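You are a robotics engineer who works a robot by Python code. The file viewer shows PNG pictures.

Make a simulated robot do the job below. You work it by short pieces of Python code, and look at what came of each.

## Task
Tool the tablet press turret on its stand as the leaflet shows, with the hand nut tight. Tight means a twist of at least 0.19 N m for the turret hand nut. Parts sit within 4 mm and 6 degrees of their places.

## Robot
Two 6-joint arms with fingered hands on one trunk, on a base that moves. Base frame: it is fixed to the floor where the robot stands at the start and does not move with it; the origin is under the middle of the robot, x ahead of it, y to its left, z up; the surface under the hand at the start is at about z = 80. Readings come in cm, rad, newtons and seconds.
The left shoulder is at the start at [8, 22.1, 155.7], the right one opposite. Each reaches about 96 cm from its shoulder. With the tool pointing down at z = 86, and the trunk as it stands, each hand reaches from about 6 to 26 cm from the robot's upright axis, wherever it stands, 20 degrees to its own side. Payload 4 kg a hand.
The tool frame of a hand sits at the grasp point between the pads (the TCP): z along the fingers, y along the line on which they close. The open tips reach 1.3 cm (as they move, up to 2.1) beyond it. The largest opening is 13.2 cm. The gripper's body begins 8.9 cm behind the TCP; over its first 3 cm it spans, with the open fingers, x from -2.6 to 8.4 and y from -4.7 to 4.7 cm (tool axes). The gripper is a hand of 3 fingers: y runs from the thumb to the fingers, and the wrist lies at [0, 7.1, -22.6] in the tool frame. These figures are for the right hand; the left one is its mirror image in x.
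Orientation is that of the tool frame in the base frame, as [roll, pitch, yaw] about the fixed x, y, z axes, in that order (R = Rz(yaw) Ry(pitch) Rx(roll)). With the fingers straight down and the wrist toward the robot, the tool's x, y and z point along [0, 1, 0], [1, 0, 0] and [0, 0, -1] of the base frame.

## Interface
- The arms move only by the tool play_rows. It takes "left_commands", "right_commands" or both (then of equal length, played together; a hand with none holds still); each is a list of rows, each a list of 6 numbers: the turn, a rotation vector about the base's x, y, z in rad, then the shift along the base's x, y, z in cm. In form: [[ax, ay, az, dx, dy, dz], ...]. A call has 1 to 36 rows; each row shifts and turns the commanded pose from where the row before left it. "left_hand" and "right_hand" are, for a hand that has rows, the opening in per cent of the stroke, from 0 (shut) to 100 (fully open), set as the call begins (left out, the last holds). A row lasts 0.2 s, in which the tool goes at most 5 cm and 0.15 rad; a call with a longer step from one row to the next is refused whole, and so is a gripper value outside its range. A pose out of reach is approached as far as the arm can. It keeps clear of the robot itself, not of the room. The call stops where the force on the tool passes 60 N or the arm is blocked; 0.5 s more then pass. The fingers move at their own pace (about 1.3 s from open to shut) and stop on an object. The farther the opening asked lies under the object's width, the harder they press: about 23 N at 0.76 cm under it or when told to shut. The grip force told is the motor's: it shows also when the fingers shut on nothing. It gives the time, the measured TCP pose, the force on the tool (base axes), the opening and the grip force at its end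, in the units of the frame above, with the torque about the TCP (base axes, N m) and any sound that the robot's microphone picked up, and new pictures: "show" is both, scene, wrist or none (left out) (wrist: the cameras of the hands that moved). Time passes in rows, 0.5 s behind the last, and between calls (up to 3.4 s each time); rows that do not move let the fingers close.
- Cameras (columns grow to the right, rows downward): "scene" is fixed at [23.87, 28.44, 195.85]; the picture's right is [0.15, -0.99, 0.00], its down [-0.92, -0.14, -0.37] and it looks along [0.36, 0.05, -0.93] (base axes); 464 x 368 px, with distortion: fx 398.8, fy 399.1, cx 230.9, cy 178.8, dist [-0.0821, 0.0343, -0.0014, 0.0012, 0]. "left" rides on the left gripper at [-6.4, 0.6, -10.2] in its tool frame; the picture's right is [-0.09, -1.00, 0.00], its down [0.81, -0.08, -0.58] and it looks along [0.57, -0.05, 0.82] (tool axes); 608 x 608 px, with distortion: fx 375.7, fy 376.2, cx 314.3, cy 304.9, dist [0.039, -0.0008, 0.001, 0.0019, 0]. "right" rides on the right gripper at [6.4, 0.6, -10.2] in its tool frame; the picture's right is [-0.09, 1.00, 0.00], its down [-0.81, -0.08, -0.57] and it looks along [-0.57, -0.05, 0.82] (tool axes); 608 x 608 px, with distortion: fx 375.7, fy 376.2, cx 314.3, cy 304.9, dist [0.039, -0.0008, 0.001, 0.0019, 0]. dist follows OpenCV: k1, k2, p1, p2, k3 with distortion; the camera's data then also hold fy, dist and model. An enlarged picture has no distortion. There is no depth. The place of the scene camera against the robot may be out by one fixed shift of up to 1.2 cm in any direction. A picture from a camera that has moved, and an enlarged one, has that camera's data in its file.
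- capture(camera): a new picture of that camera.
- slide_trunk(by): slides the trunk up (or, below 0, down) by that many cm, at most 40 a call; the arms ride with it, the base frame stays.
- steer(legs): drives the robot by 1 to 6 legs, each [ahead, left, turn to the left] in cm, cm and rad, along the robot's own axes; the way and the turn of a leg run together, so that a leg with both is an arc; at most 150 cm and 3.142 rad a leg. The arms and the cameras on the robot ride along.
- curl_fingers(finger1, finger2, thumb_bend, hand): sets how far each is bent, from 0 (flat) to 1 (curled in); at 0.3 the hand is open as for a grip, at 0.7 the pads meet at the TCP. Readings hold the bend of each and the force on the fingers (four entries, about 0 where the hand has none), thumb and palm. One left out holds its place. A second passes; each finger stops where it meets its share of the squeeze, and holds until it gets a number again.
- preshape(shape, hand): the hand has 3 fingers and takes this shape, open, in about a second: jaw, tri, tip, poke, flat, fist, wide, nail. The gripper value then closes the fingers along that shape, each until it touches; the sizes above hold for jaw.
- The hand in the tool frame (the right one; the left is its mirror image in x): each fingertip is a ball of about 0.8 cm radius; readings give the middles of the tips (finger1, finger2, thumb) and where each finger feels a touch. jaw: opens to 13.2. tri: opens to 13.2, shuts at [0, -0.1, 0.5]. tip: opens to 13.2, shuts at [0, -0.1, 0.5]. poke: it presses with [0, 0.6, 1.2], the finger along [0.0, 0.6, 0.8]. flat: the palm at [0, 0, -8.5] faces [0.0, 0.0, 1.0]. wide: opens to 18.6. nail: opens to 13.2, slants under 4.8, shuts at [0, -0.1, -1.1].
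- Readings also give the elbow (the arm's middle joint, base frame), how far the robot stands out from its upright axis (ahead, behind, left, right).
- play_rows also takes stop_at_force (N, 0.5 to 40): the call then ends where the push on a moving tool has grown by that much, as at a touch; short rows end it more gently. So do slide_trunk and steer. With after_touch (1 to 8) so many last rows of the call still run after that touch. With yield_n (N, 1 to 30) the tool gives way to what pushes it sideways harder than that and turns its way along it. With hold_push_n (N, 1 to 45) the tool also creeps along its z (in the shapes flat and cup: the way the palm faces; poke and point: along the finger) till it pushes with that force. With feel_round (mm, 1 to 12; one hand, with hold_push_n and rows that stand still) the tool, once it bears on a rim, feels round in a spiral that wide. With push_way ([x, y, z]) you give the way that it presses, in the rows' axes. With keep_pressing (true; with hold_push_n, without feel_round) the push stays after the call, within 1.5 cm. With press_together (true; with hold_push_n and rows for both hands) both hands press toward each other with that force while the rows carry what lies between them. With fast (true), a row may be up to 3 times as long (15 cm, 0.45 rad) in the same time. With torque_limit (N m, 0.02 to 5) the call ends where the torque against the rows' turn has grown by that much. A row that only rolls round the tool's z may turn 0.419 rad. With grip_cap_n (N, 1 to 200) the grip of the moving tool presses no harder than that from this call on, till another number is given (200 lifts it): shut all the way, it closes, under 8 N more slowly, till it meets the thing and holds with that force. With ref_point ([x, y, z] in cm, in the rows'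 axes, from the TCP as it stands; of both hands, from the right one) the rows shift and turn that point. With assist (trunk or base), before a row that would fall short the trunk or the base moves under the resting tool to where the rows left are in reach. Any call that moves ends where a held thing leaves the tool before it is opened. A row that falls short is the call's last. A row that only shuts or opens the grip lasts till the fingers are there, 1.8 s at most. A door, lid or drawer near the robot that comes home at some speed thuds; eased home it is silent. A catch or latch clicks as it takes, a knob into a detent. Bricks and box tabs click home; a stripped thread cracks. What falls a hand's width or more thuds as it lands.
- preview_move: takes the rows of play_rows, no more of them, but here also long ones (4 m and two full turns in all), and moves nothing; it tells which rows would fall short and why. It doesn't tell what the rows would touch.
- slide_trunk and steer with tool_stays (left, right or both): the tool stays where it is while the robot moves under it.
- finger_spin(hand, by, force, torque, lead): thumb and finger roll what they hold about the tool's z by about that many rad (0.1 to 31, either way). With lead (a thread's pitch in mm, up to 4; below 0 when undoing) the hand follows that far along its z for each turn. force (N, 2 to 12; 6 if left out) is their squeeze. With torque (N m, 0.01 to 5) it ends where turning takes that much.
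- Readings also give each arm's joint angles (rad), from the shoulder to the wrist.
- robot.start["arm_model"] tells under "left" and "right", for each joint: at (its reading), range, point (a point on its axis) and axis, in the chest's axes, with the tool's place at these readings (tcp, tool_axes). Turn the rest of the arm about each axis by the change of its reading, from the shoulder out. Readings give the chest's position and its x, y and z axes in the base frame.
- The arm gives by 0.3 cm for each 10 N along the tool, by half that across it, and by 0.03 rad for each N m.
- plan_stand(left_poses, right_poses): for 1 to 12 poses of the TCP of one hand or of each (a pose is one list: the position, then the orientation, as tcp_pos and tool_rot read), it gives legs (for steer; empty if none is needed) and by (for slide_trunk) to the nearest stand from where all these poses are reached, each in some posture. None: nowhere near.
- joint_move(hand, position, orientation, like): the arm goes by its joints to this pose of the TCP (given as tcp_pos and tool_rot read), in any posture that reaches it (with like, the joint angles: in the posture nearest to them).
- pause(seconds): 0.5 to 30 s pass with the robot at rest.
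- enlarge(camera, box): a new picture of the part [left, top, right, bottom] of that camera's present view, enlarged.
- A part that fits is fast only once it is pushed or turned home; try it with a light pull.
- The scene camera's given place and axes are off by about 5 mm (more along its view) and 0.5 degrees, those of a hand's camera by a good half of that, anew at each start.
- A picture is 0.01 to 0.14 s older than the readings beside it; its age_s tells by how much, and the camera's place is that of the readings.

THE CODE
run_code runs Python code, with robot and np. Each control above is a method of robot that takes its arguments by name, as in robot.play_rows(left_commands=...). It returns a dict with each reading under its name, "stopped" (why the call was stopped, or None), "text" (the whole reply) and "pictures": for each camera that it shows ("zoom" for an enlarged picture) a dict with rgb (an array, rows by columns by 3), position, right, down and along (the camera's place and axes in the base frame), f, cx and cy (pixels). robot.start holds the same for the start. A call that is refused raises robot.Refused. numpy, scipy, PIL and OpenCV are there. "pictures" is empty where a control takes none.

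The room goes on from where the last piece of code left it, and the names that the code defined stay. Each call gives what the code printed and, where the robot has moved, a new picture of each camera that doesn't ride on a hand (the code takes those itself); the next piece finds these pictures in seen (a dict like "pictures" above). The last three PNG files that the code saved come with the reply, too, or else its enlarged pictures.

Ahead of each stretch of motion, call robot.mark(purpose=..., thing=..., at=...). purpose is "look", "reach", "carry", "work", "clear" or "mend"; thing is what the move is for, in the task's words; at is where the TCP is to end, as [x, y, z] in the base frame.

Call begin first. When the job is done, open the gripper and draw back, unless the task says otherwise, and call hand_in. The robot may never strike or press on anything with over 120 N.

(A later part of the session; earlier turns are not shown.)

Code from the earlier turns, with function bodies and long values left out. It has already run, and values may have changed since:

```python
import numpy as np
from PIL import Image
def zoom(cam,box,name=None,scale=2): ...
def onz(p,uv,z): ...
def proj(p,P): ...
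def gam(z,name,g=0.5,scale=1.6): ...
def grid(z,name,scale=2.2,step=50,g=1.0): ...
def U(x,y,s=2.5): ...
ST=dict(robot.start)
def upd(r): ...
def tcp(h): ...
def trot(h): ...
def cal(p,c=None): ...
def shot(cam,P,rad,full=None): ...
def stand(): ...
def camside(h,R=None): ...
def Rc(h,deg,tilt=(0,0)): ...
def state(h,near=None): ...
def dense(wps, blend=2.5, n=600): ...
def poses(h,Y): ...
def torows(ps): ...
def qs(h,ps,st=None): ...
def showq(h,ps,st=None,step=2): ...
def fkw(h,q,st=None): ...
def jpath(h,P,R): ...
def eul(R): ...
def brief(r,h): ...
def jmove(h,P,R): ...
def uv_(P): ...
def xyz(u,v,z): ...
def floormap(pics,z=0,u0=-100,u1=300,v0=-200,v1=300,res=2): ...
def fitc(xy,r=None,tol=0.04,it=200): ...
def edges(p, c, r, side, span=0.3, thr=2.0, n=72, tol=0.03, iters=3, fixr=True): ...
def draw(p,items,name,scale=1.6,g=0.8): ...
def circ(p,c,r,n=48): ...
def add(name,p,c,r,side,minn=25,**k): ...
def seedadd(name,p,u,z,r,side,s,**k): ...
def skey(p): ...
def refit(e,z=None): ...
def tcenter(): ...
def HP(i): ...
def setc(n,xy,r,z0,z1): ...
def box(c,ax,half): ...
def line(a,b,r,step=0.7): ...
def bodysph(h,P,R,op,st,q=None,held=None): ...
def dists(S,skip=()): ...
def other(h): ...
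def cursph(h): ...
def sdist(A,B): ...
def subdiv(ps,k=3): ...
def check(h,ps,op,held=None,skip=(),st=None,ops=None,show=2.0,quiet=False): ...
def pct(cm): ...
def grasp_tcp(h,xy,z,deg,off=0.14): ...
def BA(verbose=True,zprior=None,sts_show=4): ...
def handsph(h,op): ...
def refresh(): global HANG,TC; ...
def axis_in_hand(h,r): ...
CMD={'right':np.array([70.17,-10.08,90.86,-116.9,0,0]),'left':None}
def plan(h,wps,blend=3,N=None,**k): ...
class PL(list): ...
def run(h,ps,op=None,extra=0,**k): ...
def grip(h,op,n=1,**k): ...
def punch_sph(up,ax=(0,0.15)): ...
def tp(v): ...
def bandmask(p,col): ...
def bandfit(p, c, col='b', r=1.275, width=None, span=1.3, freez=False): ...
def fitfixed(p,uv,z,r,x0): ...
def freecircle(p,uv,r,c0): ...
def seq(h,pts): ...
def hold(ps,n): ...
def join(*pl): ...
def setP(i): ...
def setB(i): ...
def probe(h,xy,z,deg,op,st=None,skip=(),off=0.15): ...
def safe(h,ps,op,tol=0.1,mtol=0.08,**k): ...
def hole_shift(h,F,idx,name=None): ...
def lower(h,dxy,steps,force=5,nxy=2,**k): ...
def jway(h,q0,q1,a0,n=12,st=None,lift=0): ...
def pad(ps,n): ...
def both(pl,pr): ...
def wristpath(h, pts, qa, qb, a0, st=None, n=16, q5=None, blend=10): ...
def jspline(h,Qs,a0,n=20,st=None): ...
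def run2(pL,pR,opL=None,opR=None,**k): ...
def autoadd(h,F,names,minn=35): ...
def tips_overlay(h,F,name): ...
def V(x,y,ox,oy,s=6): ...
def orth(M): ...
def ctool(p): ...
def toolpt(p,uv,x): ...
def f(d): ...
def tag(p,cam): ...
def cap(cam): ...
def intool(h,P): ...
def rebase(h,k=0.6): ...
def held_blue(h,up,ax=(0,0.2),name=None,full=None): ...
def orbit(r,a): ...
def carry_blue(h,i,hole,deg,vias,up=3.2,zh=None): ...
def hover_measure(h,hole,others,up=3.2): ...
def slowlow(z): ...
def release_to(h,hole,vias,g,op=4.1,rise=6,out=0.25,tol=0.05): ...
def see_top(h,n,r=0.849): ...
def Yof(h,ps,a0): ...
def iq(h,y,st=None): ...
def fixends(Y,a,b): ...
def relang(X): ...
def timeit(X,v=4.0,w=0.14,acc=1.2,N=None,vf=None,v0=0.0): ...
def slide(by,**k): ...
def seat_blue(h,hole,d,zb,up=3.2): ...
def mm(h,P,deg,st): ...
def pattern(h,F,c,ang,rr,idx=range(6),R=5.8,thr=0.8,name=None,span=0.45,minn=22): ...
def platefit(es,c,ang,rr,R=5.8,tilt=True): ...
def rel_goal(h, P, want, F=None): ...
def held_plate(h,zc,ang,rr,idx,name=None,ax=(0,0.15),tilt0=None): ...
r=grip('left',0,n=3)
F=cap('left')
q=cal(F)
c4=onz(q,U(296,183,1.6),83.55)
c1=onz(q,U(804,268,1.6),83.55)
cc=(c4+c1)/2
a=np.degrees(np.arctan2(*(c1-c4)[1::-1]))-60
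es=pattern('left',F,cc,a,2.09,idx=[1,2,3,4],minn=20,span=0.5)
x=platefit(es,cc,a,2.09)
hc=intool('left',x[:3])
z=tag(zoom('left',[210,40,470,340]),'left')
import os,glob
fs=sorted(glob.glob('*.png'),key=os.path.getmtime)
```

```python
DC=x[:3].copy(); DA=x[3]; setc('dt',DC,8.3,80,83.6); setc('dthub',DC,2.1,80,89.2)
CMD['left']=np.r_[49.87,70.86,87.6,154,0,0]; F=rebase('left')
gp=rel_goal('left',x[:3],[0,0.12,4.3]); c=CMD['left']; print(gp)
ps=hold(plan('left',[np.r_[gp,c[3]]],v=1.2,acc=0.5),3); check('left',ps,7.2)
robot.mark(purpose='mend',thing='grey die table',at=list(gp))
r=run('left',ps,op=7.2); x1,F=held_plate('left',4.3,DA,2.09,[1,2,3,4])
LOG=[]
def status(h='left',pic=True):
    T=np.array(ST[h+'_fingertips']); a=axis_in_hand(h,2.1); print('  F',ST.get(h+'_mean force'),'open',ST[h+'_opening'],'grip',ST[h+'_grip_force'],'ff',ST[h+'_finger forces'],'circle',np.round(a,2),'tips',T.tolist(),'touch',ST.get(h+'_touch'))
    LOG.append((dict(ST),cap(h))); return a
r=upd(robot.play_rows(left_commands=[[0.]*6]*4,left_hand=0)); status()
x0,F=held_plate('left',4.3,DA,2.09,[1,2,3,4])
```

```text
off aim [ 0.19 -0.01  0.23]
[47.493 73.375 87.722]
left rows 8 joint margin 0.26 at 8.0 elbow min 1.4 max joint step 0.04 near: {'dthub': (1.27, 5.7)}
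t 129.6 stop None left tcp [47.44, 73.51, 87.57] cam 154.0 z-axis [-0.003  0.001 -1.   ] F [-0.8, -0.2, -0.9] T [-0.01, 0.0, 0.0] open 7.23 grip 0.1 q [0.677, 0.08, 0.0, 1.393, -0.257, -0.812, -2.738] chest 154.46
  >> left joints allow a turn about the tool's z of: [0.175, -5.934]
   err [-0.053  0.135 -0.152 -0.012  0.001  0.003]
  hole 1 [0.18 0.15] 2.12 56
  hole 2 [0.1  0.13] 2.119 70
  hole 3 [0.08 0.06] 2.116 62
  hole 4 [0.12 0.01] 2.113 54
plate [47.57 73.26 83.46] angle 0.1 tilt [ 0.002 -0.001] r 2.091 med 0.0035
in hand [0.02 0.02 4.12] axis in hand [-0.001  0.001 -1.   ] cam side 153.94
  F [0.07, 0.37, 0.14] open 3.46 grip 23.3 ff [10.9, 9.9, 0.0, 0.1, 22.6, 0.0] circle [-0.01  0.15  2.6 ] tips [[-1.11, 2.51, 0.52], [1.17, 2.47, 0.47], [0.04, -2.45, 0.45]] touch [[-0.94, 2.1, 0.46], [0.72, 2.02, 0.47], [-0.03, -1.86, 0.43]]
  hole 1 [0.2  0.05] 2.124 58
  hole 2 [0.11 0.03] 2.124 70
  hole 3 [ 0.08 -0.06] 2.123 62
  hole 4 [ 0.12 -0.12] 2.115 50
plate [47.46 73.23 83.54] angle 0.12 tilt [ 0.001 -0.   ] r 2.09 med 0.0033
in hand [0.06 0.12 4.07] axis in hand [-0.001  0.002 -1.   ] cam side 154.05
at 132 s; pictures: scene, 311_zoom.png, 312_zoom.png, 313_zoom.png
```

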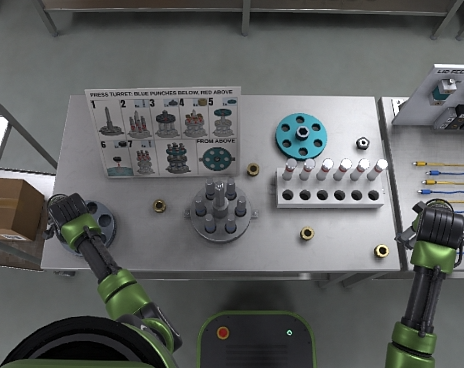

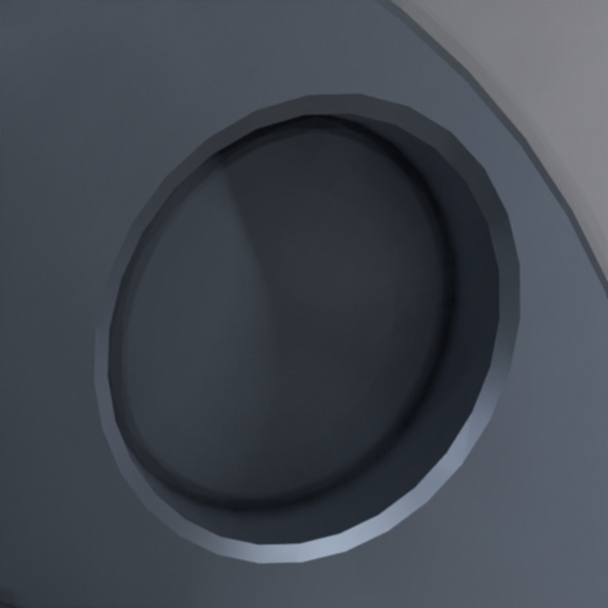

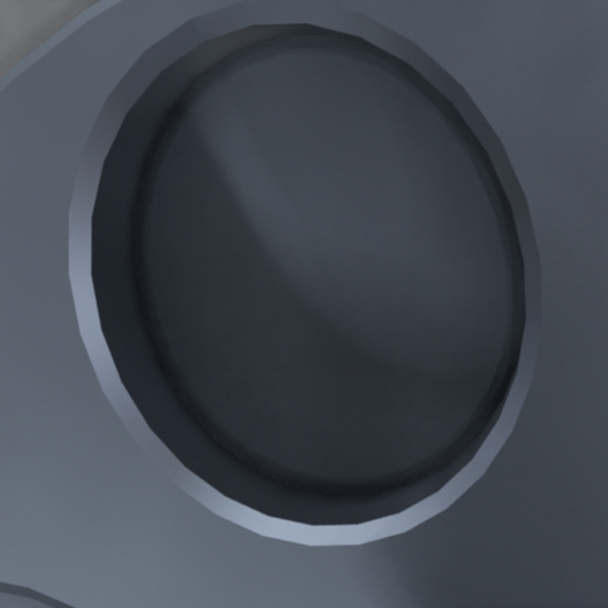

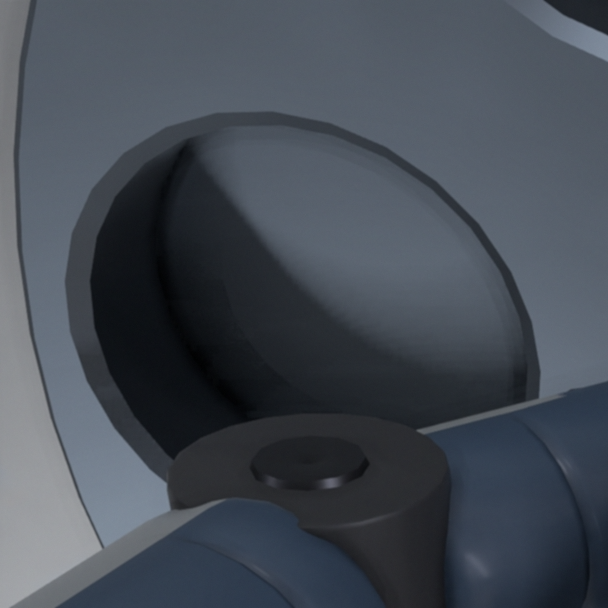

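```python
for k in range(6):
    r=upd(robot.play_rows(left_commands=[[0,0,0,0,0,0.1]]+[[0.]*6]*2)); CMD['left'][2]+=0.1; print(k,r['clock'],r['stopped'],r['left_tcp_pos']); a=status()
    if a[2]<2.48 or abs(a[0])>0.35 or r['stopped']: break
x,F=held_plate('left',4.15,DA,2.09,[1,2,3,4])
W=Image.new('RGB',(1120,760)); W.paste(Image.fromarray(LOG[0][1]['rgb'][190:380,160:440]).resize((1120,760),Image.BICUBIC),(0,0)); W.save('a.png')
Image.fromarray(LOG[-1][1]['rgb'][190:380,160:440]).resize((1120,760),Image.BICUBIC).save('b.png')
```

```text
0 132.4 None [47.47, 73.45, 87.56]
  F [1.15, 1.93, -0.39] open 3.47 grip 22.7 ff [11.2, 10.2, 0.0, 0.0, 22.8, 0.0] circle [-0.01  0.15  2.6 ] tips [[-1.11, 2.51, 0.52], [1.17, 2.47, 0.47], [0.04, -2.45, 0.45]] touch [[-0.94, 2.13, 0.45], [0.96, 2.01, 0.5], [0.08, -1.95, 0.44]]
1 133.1 None [47.29, 73.43, 87.56]
  F [2.61, 1.97, -2.07] open 3.21 grip 23.4 ff [10.0, 9.4, 0.0, 0.0, 20.7, 0.1] circle [-0.09  0.19  2.35] tips [[-1.19, 2.27, 0.47], [1.18, 2.17, 0.36], [0.01, -2.16, 0.34]] touch [[-1.02, 1.93, 0.5], [0.82, 2.02, 0.89], [0.03, -1.82, 0.26]]
  hole 1 [ 0.09 -0.02] 2.096 60
  hole 2 [ 0.08 -0.  ] 2.095 70
  hole 3 [ 0.06 -0.  ] 2.094 61
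  hole 4 [ 0.06 -0.02] 2.095 55
plate [47.42 73.2  83.55] angle -0.17 tilt [ 0.    -0.001] r 2.091 med 0.0034
in hand [0.06 0.14 4.12] axis in hand [-0.001  0.003 -1.   ] cam side 154.08
at 133 s; pictures: scene, a.png, b.png
```

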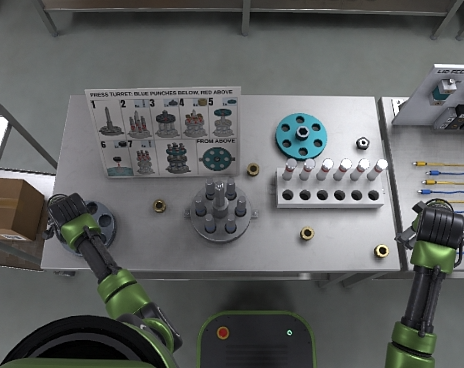

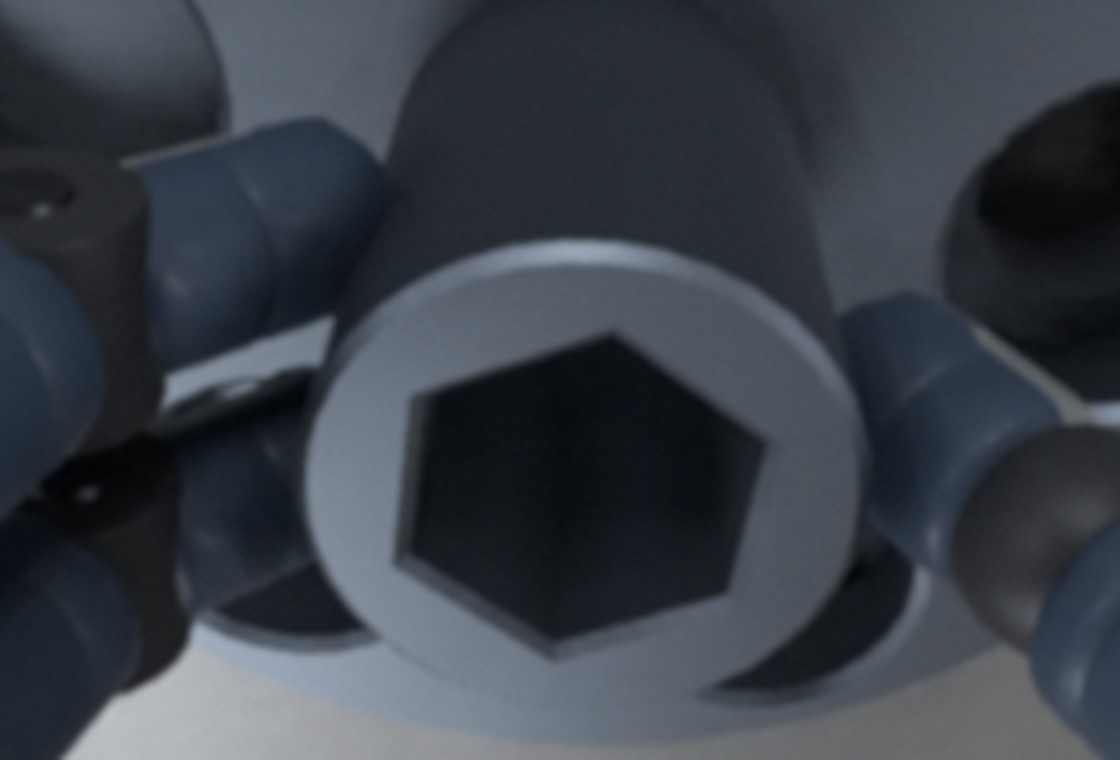

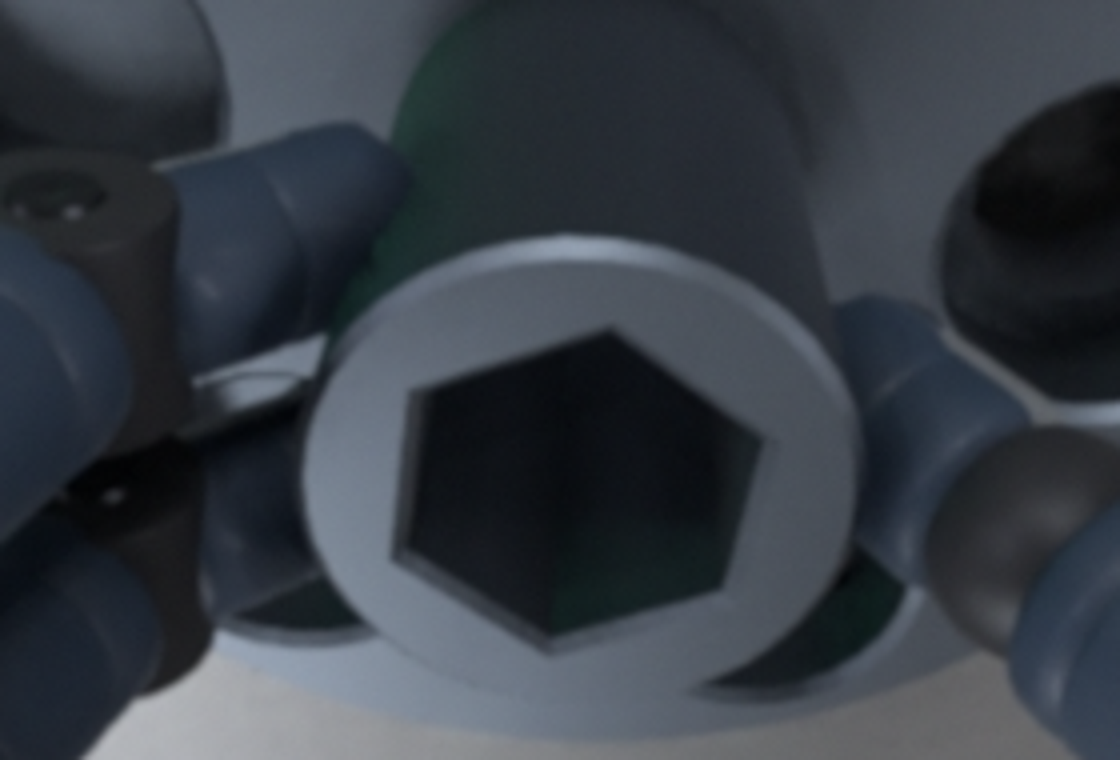

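```python
F=cap('left'); Image.fromarray(F['rgb'][150:400,140:460]).resize((1120,875),Image.BICUBIC).save('a.png'); print(F['age_s'])
r=upd(robot.preview_move(left_commands=[[0,0,0,0,0,0.1]])); print(r['text'])
```

```text
0.025
every row is in reach
left fingertips at the last pose, as now bent (base frame): [[45.3, 71.9, 87.4], [47.5, 71.0, 87.5], [48.3, 75.4, 87.6]]
at 133 s; pictures: scene, a.png
```

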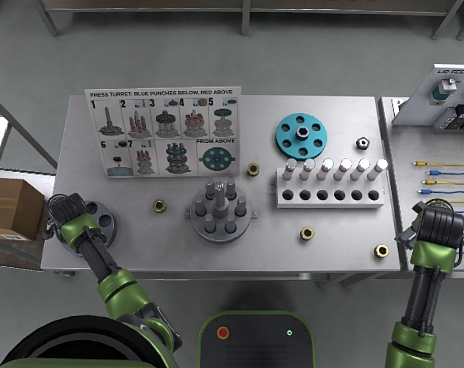

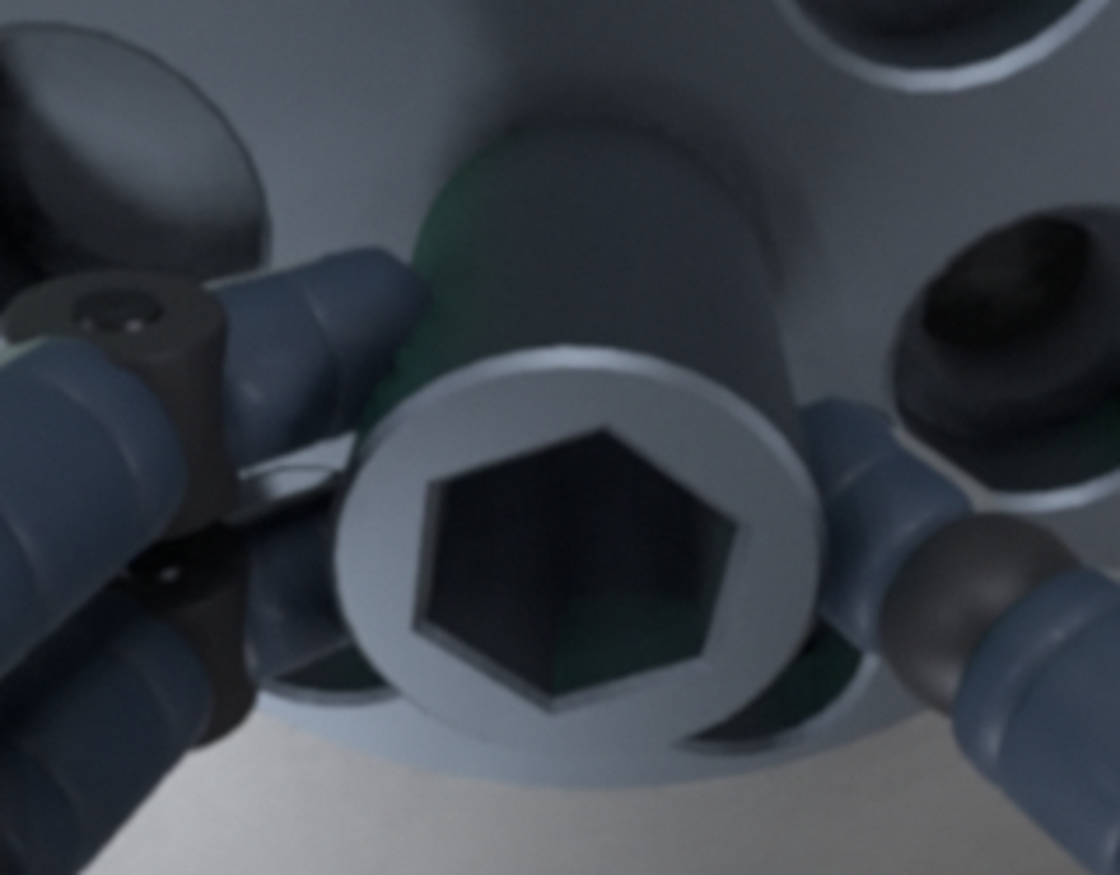

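```python
for capn in(14,9):
    r=upd(robot.play_rows(left_commands=[[0.]*6]*4,grip_cap_n=capn)); print(capn,r['clock'],r['stopped'],r['left_tcp_pos']); a=status()
x,F=held_plate('left',4.15,DA,2.09,[1,2,3,4])
Image.fromarray(F['rgb'][150:400,140:460]).resize((1120,875),Image.BICUBIC).save('a.png')
```

```text
14 134.0 None [47.26, 73.4, 87.6]
  F [2.57, 1.12, -2.09] open 3.13 grip 14.4 ff [6.6, 6.0, 0.0, 0.0, 12.9, 0.0] circle [-0.09  0.1   2.43] tips [[-1.19, 2.27, 0.47], [1.18, 2.17, 0.36], [0.07, -2.32, 0.4]] touch [[-1.04, 1.99, 0.46], [0.86, 2.0, 0.62], [0.03, -1.97, 0.3]]
9 135.4 None [47.41, 73.44, 87.71]
  F [1.91, 0.57, -0.97] open 3.02 grip 9.1 ff [4.0, 3.4, 0.0, 0.1, 7.3, 0.1] circle [-0.05  0.14  2.42] tips [[-1.19, 2.27, 0.47], [1.13, 2.25, 0.49], [-0.03, -2.28, 0.4]] touch [[-1.08, 2.09, 0.39], [0.95, 1.86, 0.44], [-0.03, -2.0, 0.41]]
  hole 1 [ 0.08 -0.02] 2.082 58
  hole 2 [0.1 0. ] 2.081 70
  hole 3 [0.09 0.04] 2.082 63
  hole 4 [0.07 0.04] 2.085 55
plate [47.49 73.21 83.55] angle -0.26 tilt [-0.002 -0.002] r 2.091 med 0.0034
in hand [0.08 0.11 4.21] axis in hand [-0.002 -0.    -1.   ] cam side 153.93
at 135 s; pictures: scene, a.png
```

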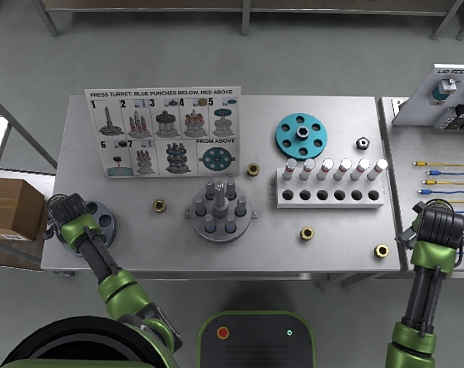

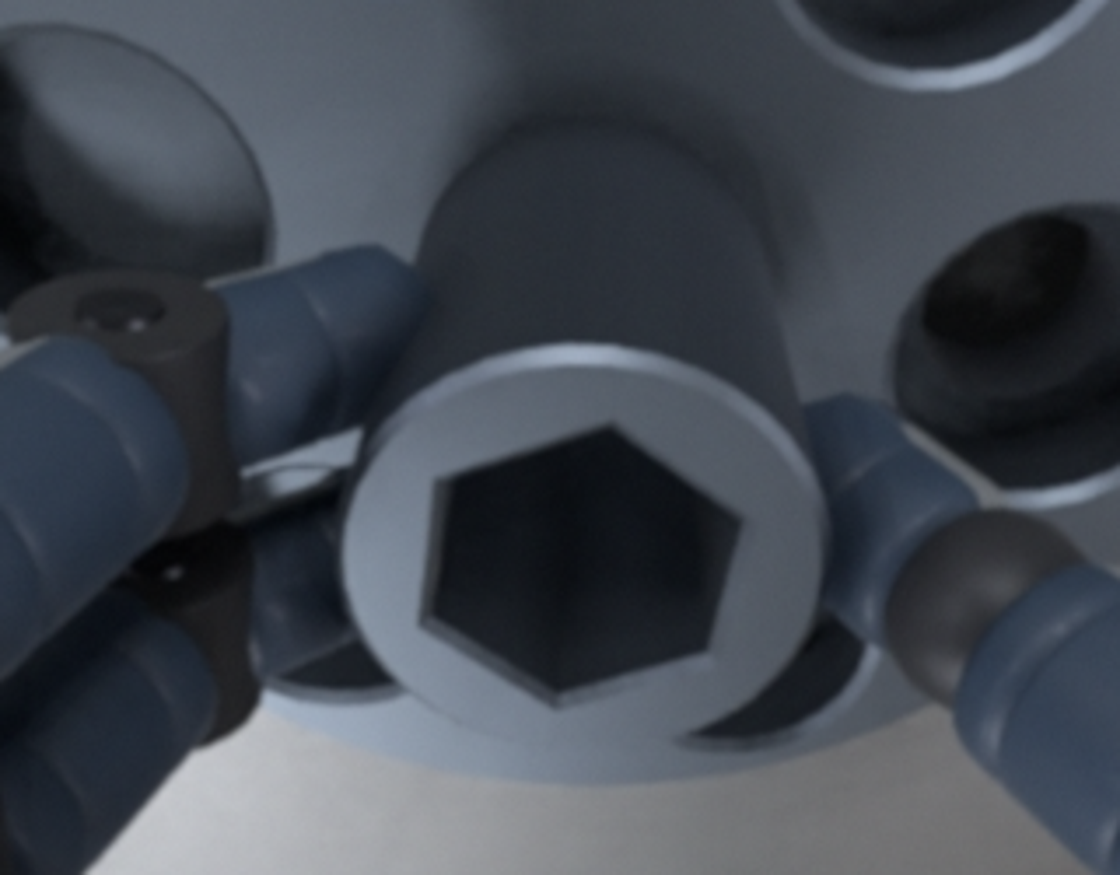

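```python
import inspect
from PIL import Image
pl=cap('left'); ps_=cap('scene')
Image.fromarray(pl['rgb']).resize((1216,1216),Image.LANCZOS).save('l.png')
Image.fromarray(ps_['rgb']).resize((1392,1104),Image.LANCZOS).save('s.png')
```

```text
at 135 s; pictures: l.png, s.png
```

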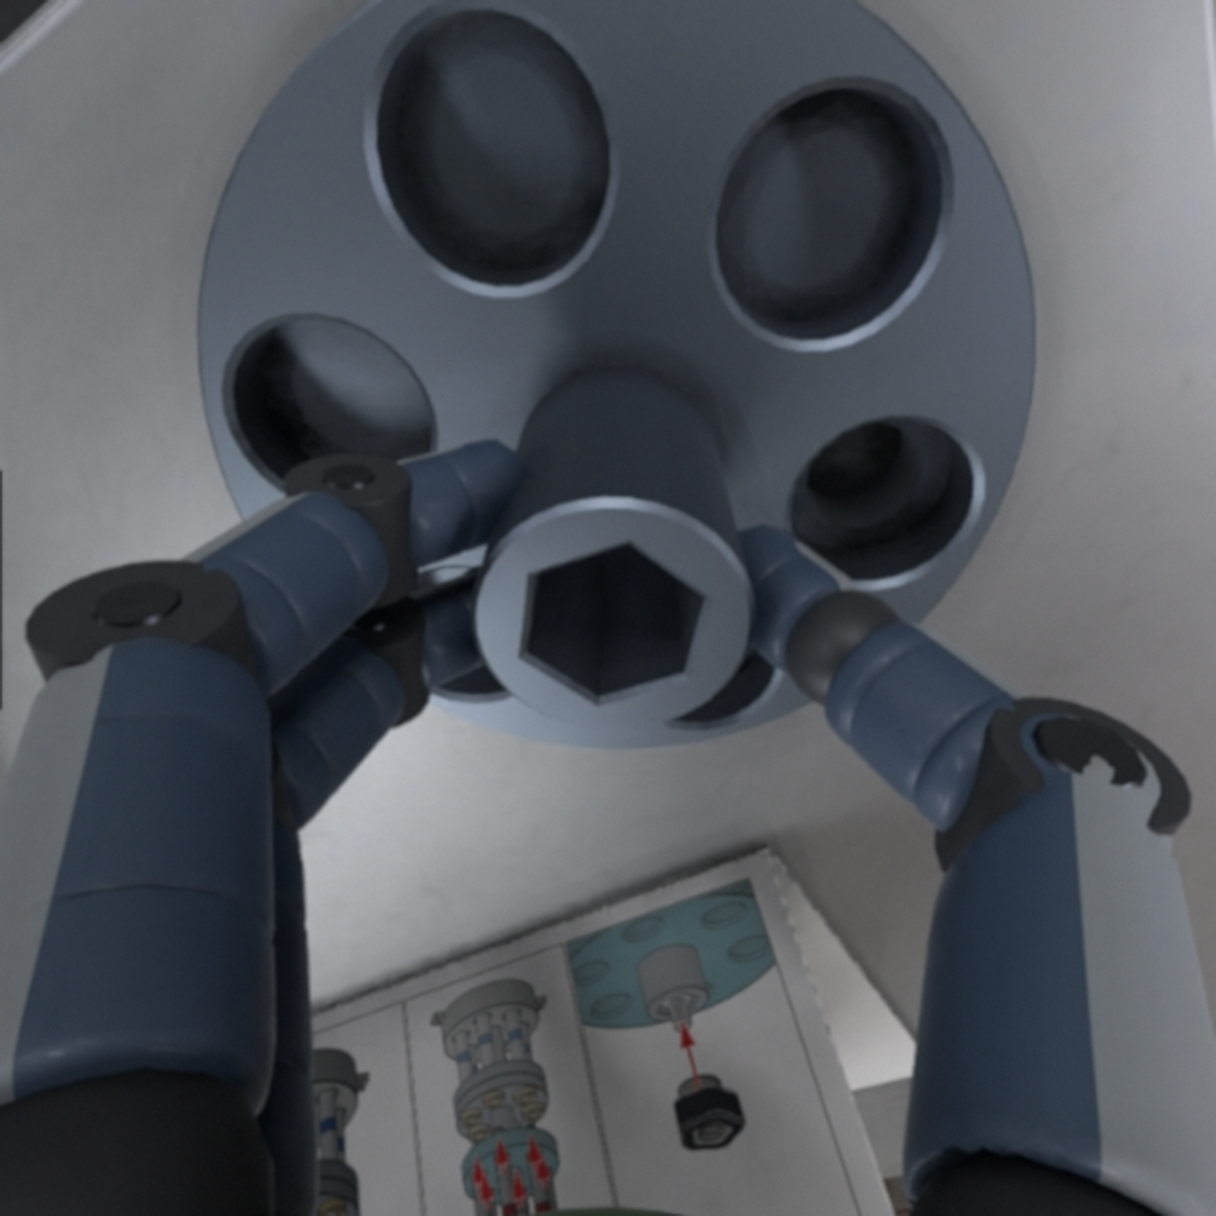

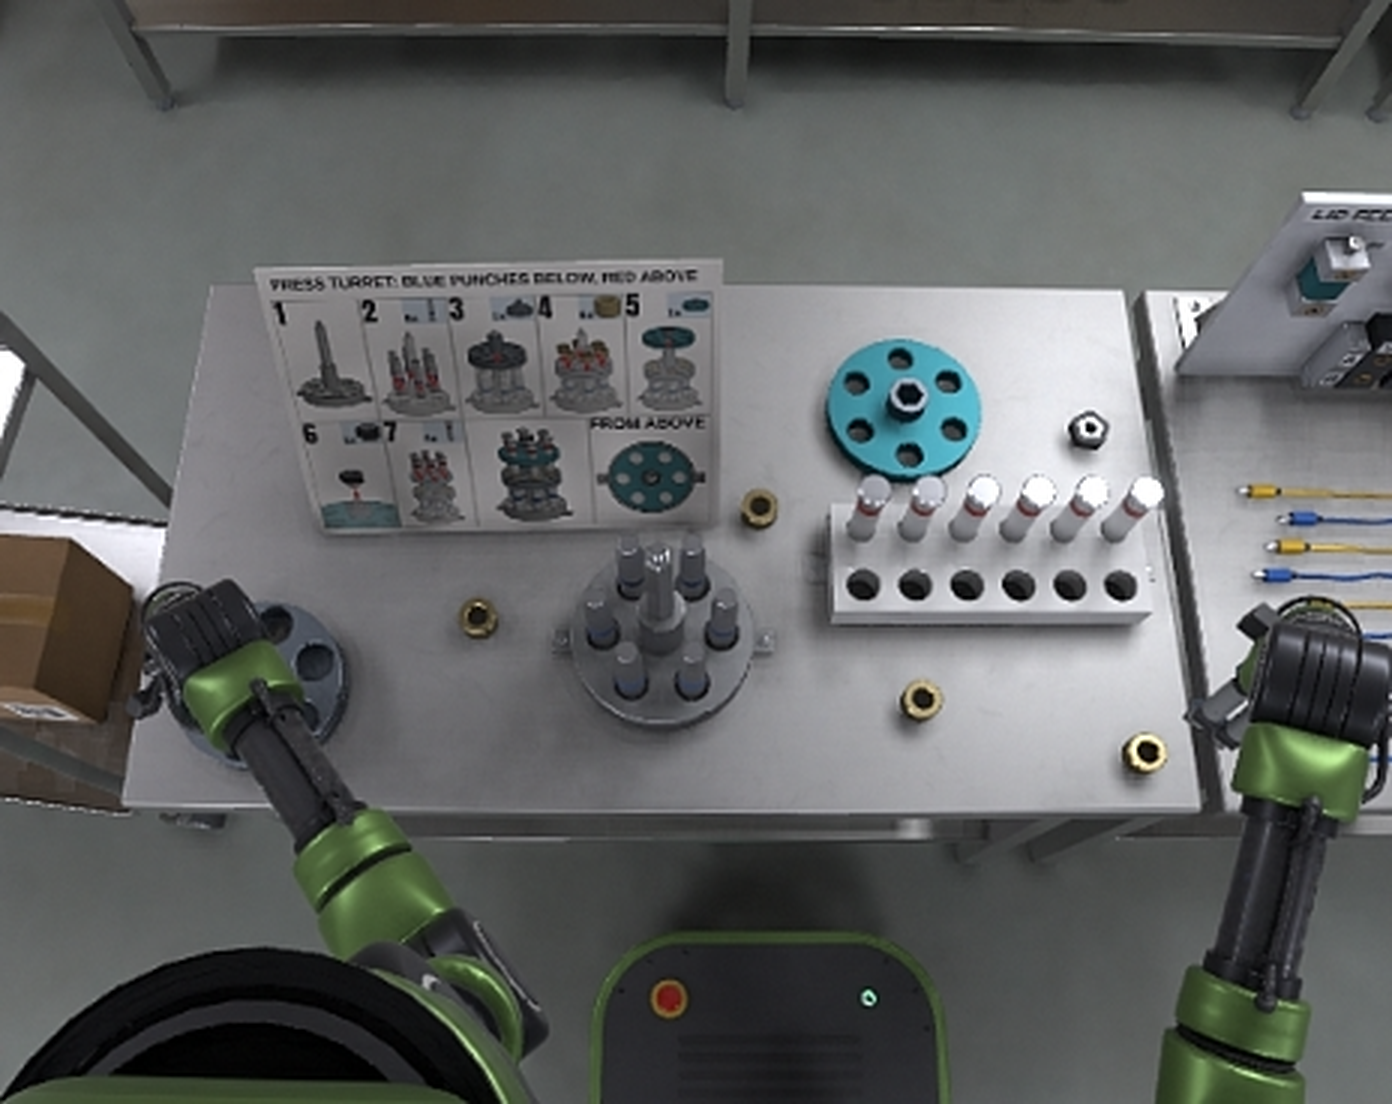

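```python
r=robot.capture(camera='left')
print(r['text'][:1500])
r=robot.pause(seconds=0.5); upd(r)
print(r['text'])
```

```text
taken
clock: 135.9
left_tcp_pos: [47.41, 73.44, 87.71]
left_tool_rot: [-3.138, 0.002, -0.453]
left_wrist_force: [1.7, 0.1, -0.7]
left_mean force: [1.75, 0.29, -0.49]
left_wrist_torque: [-0.02, -0.05, 0.03]
left_opening: 3.06
left_grip_force: 8.7
left_shape: jaw
left_bend: [0.61, 0.62, 0.61]
left_finger forces: [3.9, 3.4, 0.0, 0.1, 7.5, 0.0]
left_fingertips: [[-1.19, 2.27, 0.47], [1.22, 2.2, 0.41], [-0.03, -2.28, 0.4]]
left_touch: [[-1.04, 2.02, 0.44], [0.94, 1.84, 0.47], [0.0, -1.97, 0.38]]
left_joint angles: [0.679, 0.079, 0.0, 1.398, -0.257, -0.813, -2.74]
left_elbow: [21.4, 42.12, 117.49]
right_tcp_pos: [55.04, -13.72, 100.4]
right_tool_rot: [-3.14, 0.004, -2.184]
right_wrist_force: [-0.1, -1.5, -0.2]
right_mean force: [0.17, -0.24, 0.1]
right_wrist_torque: [0.02, 0.0, 0.02]
right_opening: 3.79
right_grip_force: 0.0
right_shape: jaw
right_bend: [0.59, 0.59, 0.58]
right_finger forces: [0.0, 0.0, 0.1, 0.0, 0.1, 0.1]
right_fingertips: [[1.16, 2.6, 0.52], [-1.2, 2.58, 0.54], [-0.04, -2.69, 0.39]]
right_joint angles: [0.281, -0.319, 0.0, 2.157, -0.318, -1.211, -2.642]
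right_elbow: [15.36, -5.54, 117.81]
trunk travel left (down, up): [-79.7, 4.3]
robot x, y, heading: [12.12, 14.12, 0.149]
stands out: [48.3, 29.0, 59.4, 40.7]
chest position: [12.41, 14.24, 154.27]
chest axes: [[0.9889, 0.1486, -0.0017], [-0.1486, 0.9889, -0.0007], [0.0016, 0.0009, 1.0]]
at 136 s; pictures: scene
```

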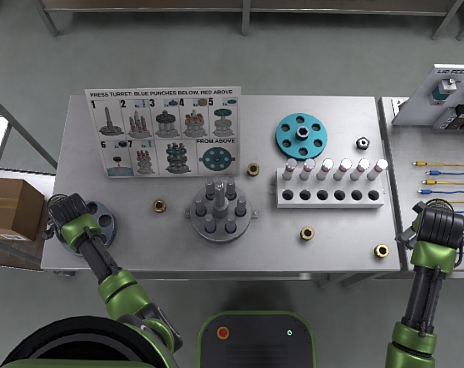

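```python
for s,p in LOG:
    T=np.array(s['left_fingertips']); to=np.array(s.get('left_touch'),dtype=object)
    print(s['clock'],'tcp',s['left_tcp_pos'],'F',s.get('left_mean force'),'Tq',s['left_wrist_torque'],'open',s['left_opening'],'g',s['left_grip_force'],'ff',s['left_finger forces'],'bend',s['left_bend'])
    print('    tips',T.tolist(),'touch',s.get('left_touch'))
p=shot('left',tcp('left')+np.array([0,0,-0.5]),3.6)
its=[]
Rt=trot('left') if np.array(trot('left')).shape==(3,3) else None
print(np.array(trot('left')).shape)
```

```text
131.7 tcp [47.46, 73.45, 87.56] F [0.07, 0.37, 0.14] Tq [-0.02, -0.01, 0.05] open 3.46 g 23.3 ff [10.9, 9.9, 0.0, 0.1, 22.6, 0.0] bend [0.6, 0.6, 0.6]
    tips [[-1.11, 2.51, 0.52], [1.17, 2.47, 0.47], [0.04, -2.45, 0.45]] touch [[-0.94, 2.1, 0.46], [0.72, 2.02, 0.47], [-0.03, -1.86, 0.43]]
132.4 tcp [47.47, 73.45, 87.56] F [1.15, 1.93, -0.39] Tq [-0.08, 0.0, 0.0] open 3.47 g 22.7 ff [11.2, 10.2, 0.0, 0.0, 22.8, 0.0] bend [0.6, 0.6, 0.6]
    tips [[-1.11, 2.51, 0.52], [1.17, 2.47, 0.47], [0.04, -2.45, 0.45]] touch [[-0.94, 2.13, 0.45], [0.96, 2.01, 0.5], [0.08, -1.95, 0.44]]
133.1 tcp [47.29, 73.43, 87.56] F [2.61, 1.97, -2.07] Tq [-0.07, -0.01, 0.07] open 3.21 g 23.4 ff [10.0, 9.4, 0.0, 0.0, 20.7, 0.1] bend [0.61, 0.62, 0.61]
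    tips [[-1.19, 2.27, 0.47], [1.18, 2.17, 0.36], [0.01, -2.16, 0.34]] touch [[-1.02, 1.93, 0.5], [0.82, 2.02, 0.89], [0.03, -1.82, 0.26]]
134.0 tcp [47.26, 73.4, 87.6] F [2.57, 1.12, -2.09] Tq [0.01, -0.01, 0.04] open 3.13 g 14.4 ff [6.6, 6.0, 0.0, 0.0, 12.9, 0.0] bend [0.61, 0.62, 0.61]
    tips [[-1.19, 2.27, 0.47], [1.18, 2.17, 0.36], [0.07, -2.32, 0.4]] touch [[-1.04, 1.99, 0.46], [0.86, 2.0, 0.62], [0.03, -1.97, 0.3]]
135.4 tcp [47.41, 73.44, 87.71] F [1.91, 0.57, -0.97] Tq [0.04, -0.03, 0.0] open 3.02 g 9.1 ff [4.0, 3.4, 0.0, 0.1, 7.3, 0.1] bend [0.61, 0.62, 0.61]
    tips [[-1.19, 2.27, 0.47], [1.13, 2.25, 0.49], [-0.03, -2.28, 0.4]] touch [[-1.08, 2.09, 0.39], [0.95, 1.86, 0.44], [-0.03, -2.0, 0.41]]
(3, 3)
at 136 s; pictures: 344_zoom.png
```

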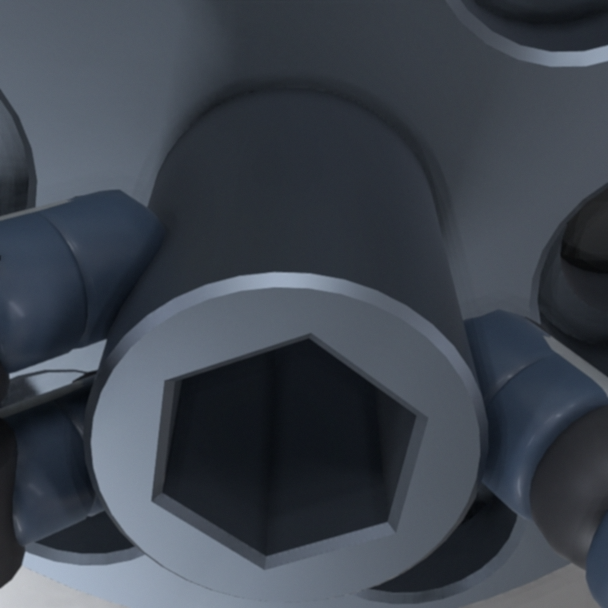

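```python
from PIL import ImageDraw
def ball_outline(p,C,r,n=60):
    d=C-np.array(p['position']); d/=np.linalg.norm(d); a=np.cross(d,[0,0,1.]); a/=np.linalg.norm(a); b=np.cross(d,a)
    return proj(p,np.array([C+r*(np.cos(t)*a+np.sin(t)*b) for t in np.linspace(0,6.283,n)]))
Rt=trot('left'); P0=tcp('left')
r=robot.enlarge(camera='left',box=[130,170,470,410]); p=tag(r['pictures']['zoom'],'left')
its=[ball_outline(p,P0+Rt@np.array(t),0.8) for t in ST['left_fingertips']]+[proj(p,np.array([P0+Rt@np.array(t) for t in ST['left_fingertips']+ST['left_touch']]))]
hc=P0+Rt@np.array([0.08,0.11,0.45])
its.append(proj(p,np.array([hc+2.1*np.array([np.cos(t),np.sin(t),0]) for t in np.linspace(0,6.28,80)])))
draw(p,its,'o.png',scale=2.2,g=0.6)
```

```text
at 136 s; pictures: o.png
```

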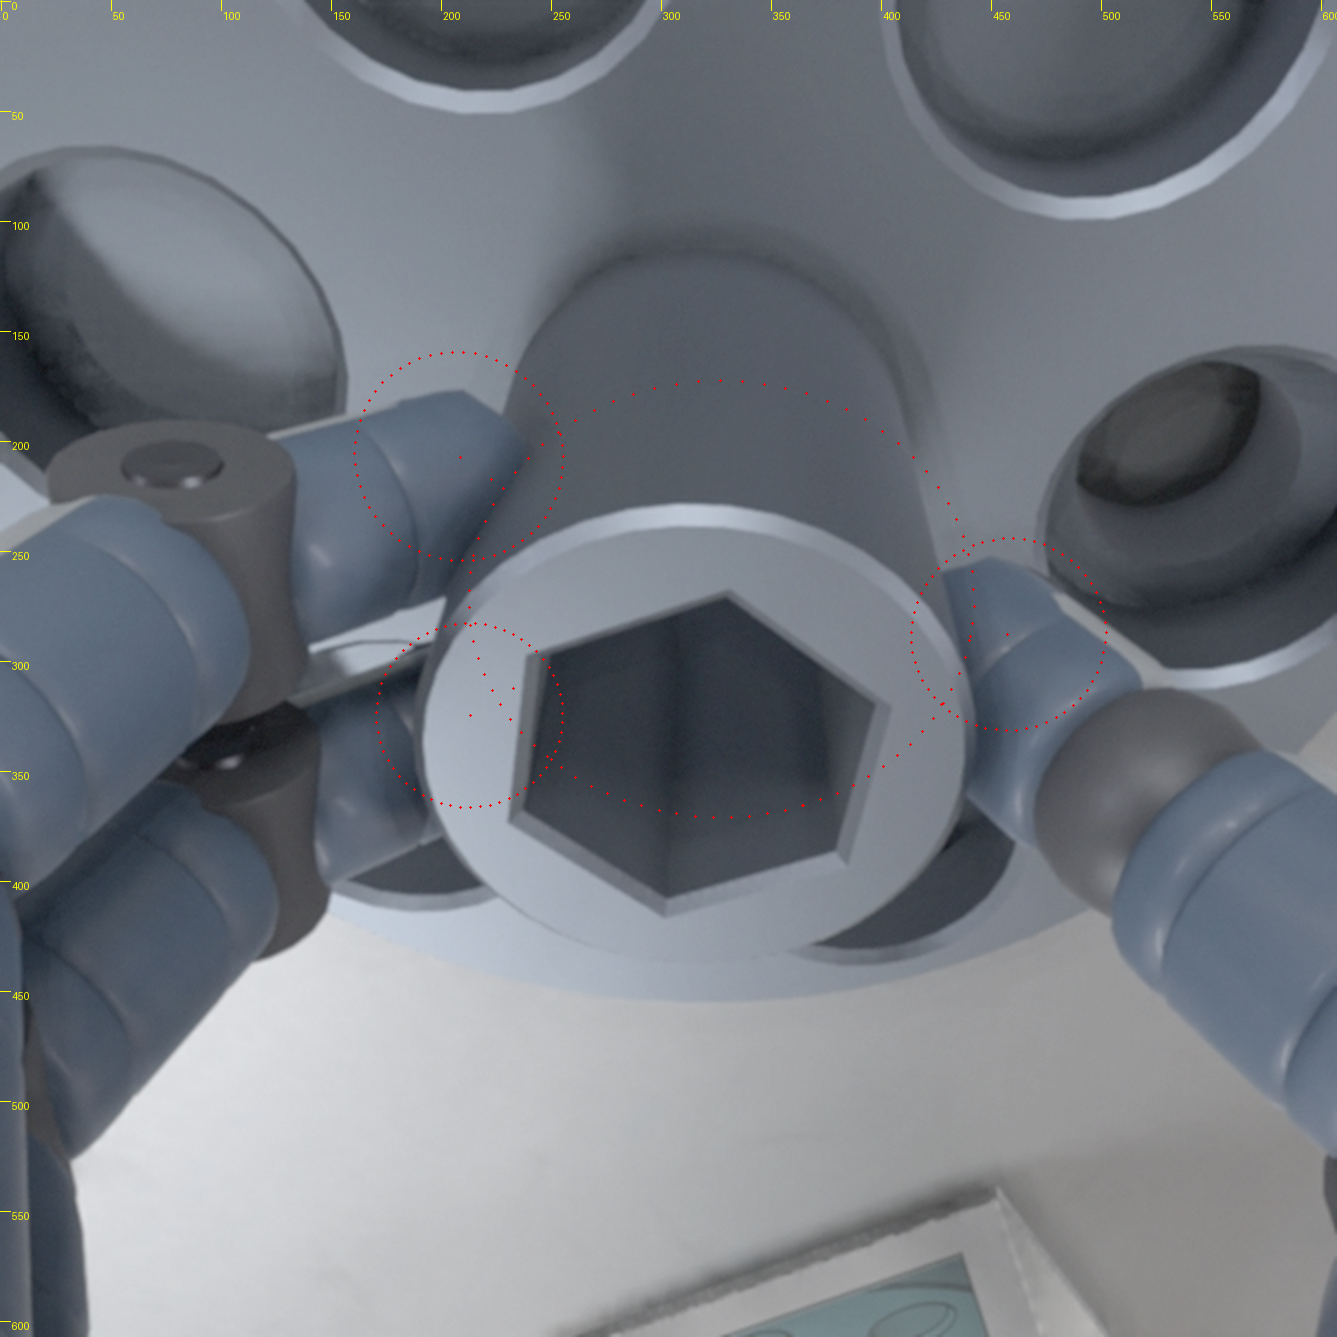

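```python
Rt=trot('right'); P0=tcp('right')
r=robot.enlarge(camera='right',box=[150,170,490,410]); p=tag(r['pictures']['zoom'],'right')
its=[ball_outline(p,P0+Rt@np.array(t),0.8) for t in ST['right_fingertips']]+[proj(p,np.array([P0+Rt@np.array(t) for t in ST['right_fingertips']]))]
draw(p,its,'o2.png',scale=2.2,g=0.6)
```

```text
at 136 s; pictures: o2.png
```

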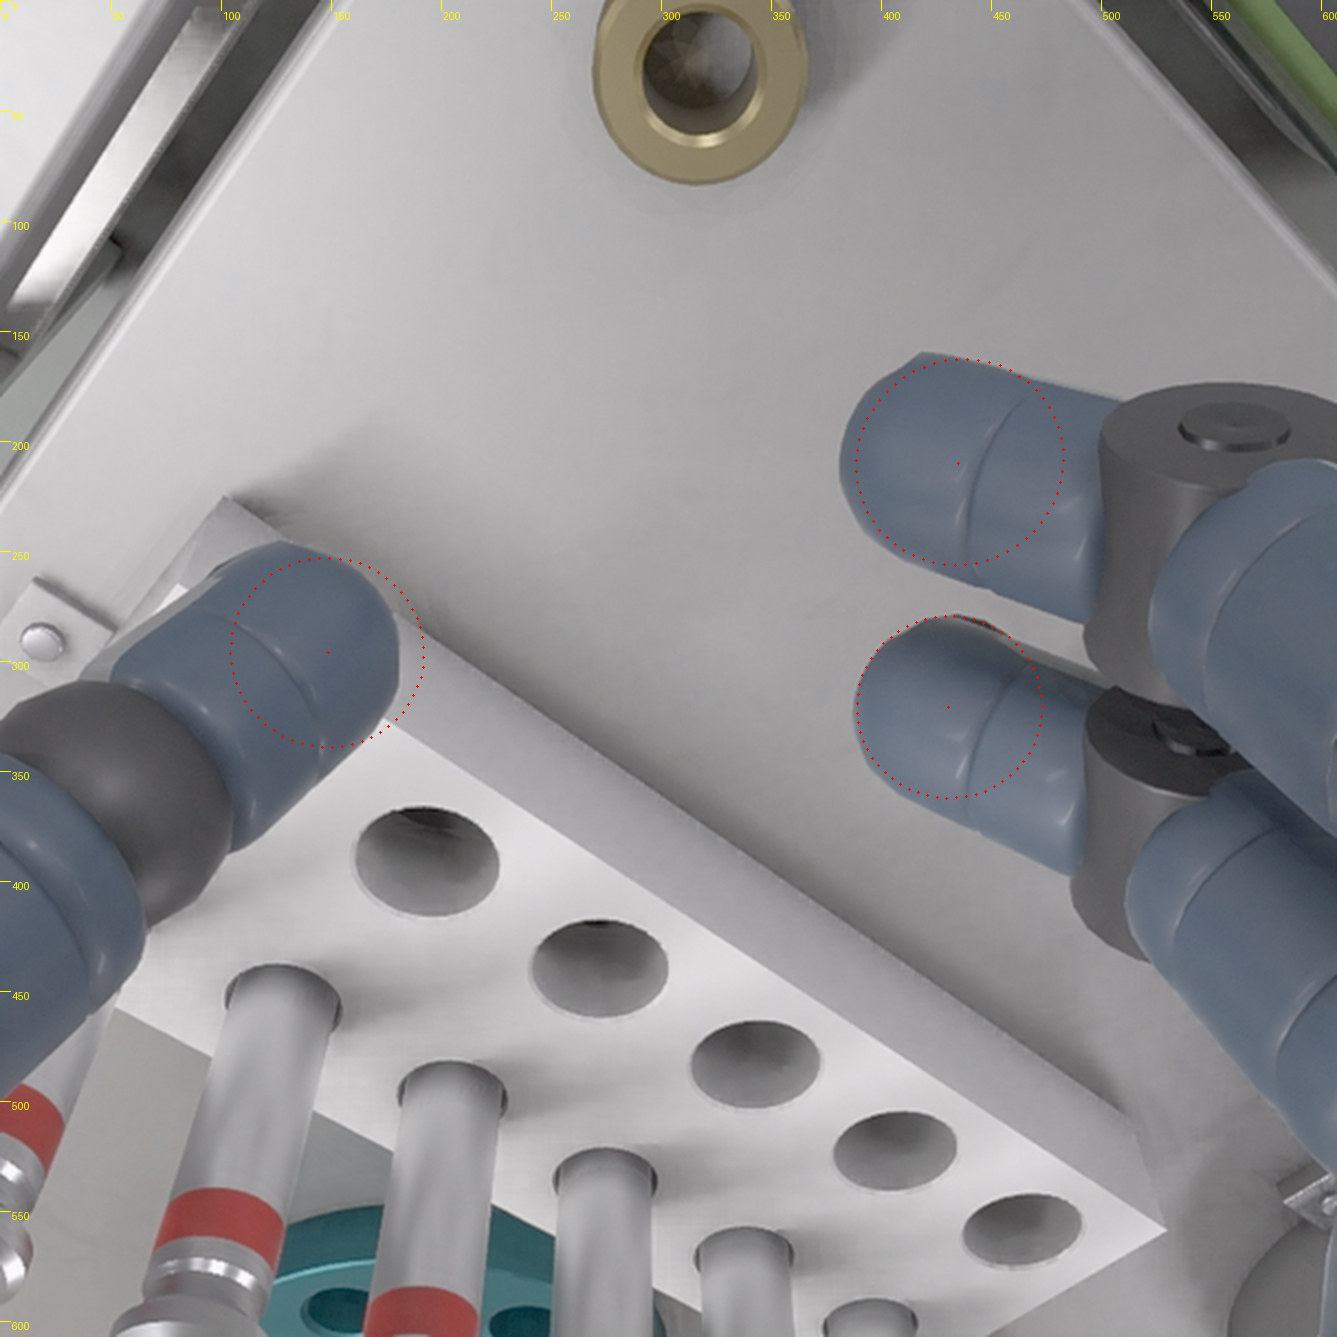

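```python
robot.mark(purpose='mend',thing='die table',at=[47.5,73.4,88.4])
def up(h,dz,n=1,still=3,**k):
    rows=[[0,0,0,0,0,dz/n]]*n+[[0.]*6]*still
    r=upd(robot.play_rows(**{h+'_commands':rows},**k)); CMD[h][2]+=dz
    print('t',r['clock'],'stop',r['stopped'],'z',r[h+'_tcp_pos'][2],'cmd',round(CMD[h][2],2),end=''); status(h); return r
for i in range(2):
    up('left',0.2)
```

```text
t 136.7 stop None z 87.74 cmd 88.12  F [1.16, 1.02, -3.56] open 3.06 grip 9.3 ff [3.6, 3.2, 0.0, 0.0, 7.3, 0.1] circle [-0.05  0.14  2.42] tips [[-1.19, 2.27, 0.47], [1.22, 2.2, 0.41], [-0.03, -2.28, 0.4]] touch [[-0.99, 2.02, 0.48], [0.98, 1.82, 0.36], [-0.01, -1.98, 0.36]]
t 137.6 stop None z 87.88 cmd 88.32  F [0.62, -0.61, -4.94] open 3.06 grip 8.8 ff [4.3, 3.7, 0.1, 0.0, 6.4, 0.1] circle [0.09 0.17 2.46] tips [[-1.19, 2.27, 0.47], [1.24, 2.34, 0.44], [-0.03, -2.28, 0.4]] touch [[-1.04, 1.97, 0.53], [1.06, 1.94, 0.47], [-0.05, -1.93, 0.43]]
at 138 s; pictures: scene
```

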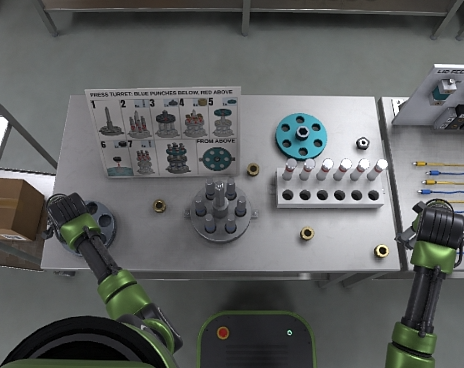

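```python
for i in range(2):
    up('left',0.2)
a=np.hstack([LOG[-5][1]['rgb'],LOG[-1][1]['rgb']]); Image.fromarray(a).save('ab.png')
```

```text
t 138.5 stop None z 88.15 cmd 88.52  F [-0.09, -0.56, -5.52] open 3.06 grip 9.2 ff [4.2, 3.6, 0.1, 0.0, 6.6, 0.0] circle [0.09 0.17 2.46] tips [[-1.19, 2.27, 0.47], [1.24, 2.34, 0.44], [-0.03, -2.28, 0.4]] touch [[-1.0, 2.01, 0.42], [0.98, 2.05, 0.41], [-0.02, -1.91, 0.34]]
t 139.4 stop None z 88.35 cmd 88.72  F [-0.7, 0.66, -5.42] open 3.06 grip 9.5 ff [4.2, 3.4, 0.0, 0.0, 7.1, 0.0] circle [0.09 0.17 2.46] tips [[-1.19, 2.27, 0.47], [1.24, 2.34, 0.44], [-0.03, -2.28, 0.4]] touch [[-0.99, 1.98, 0.43], [1.02, 2.0, 0.38], [0.05, -1.95, 0.4]]
at 139 s; pictures: scene, ab.png
```

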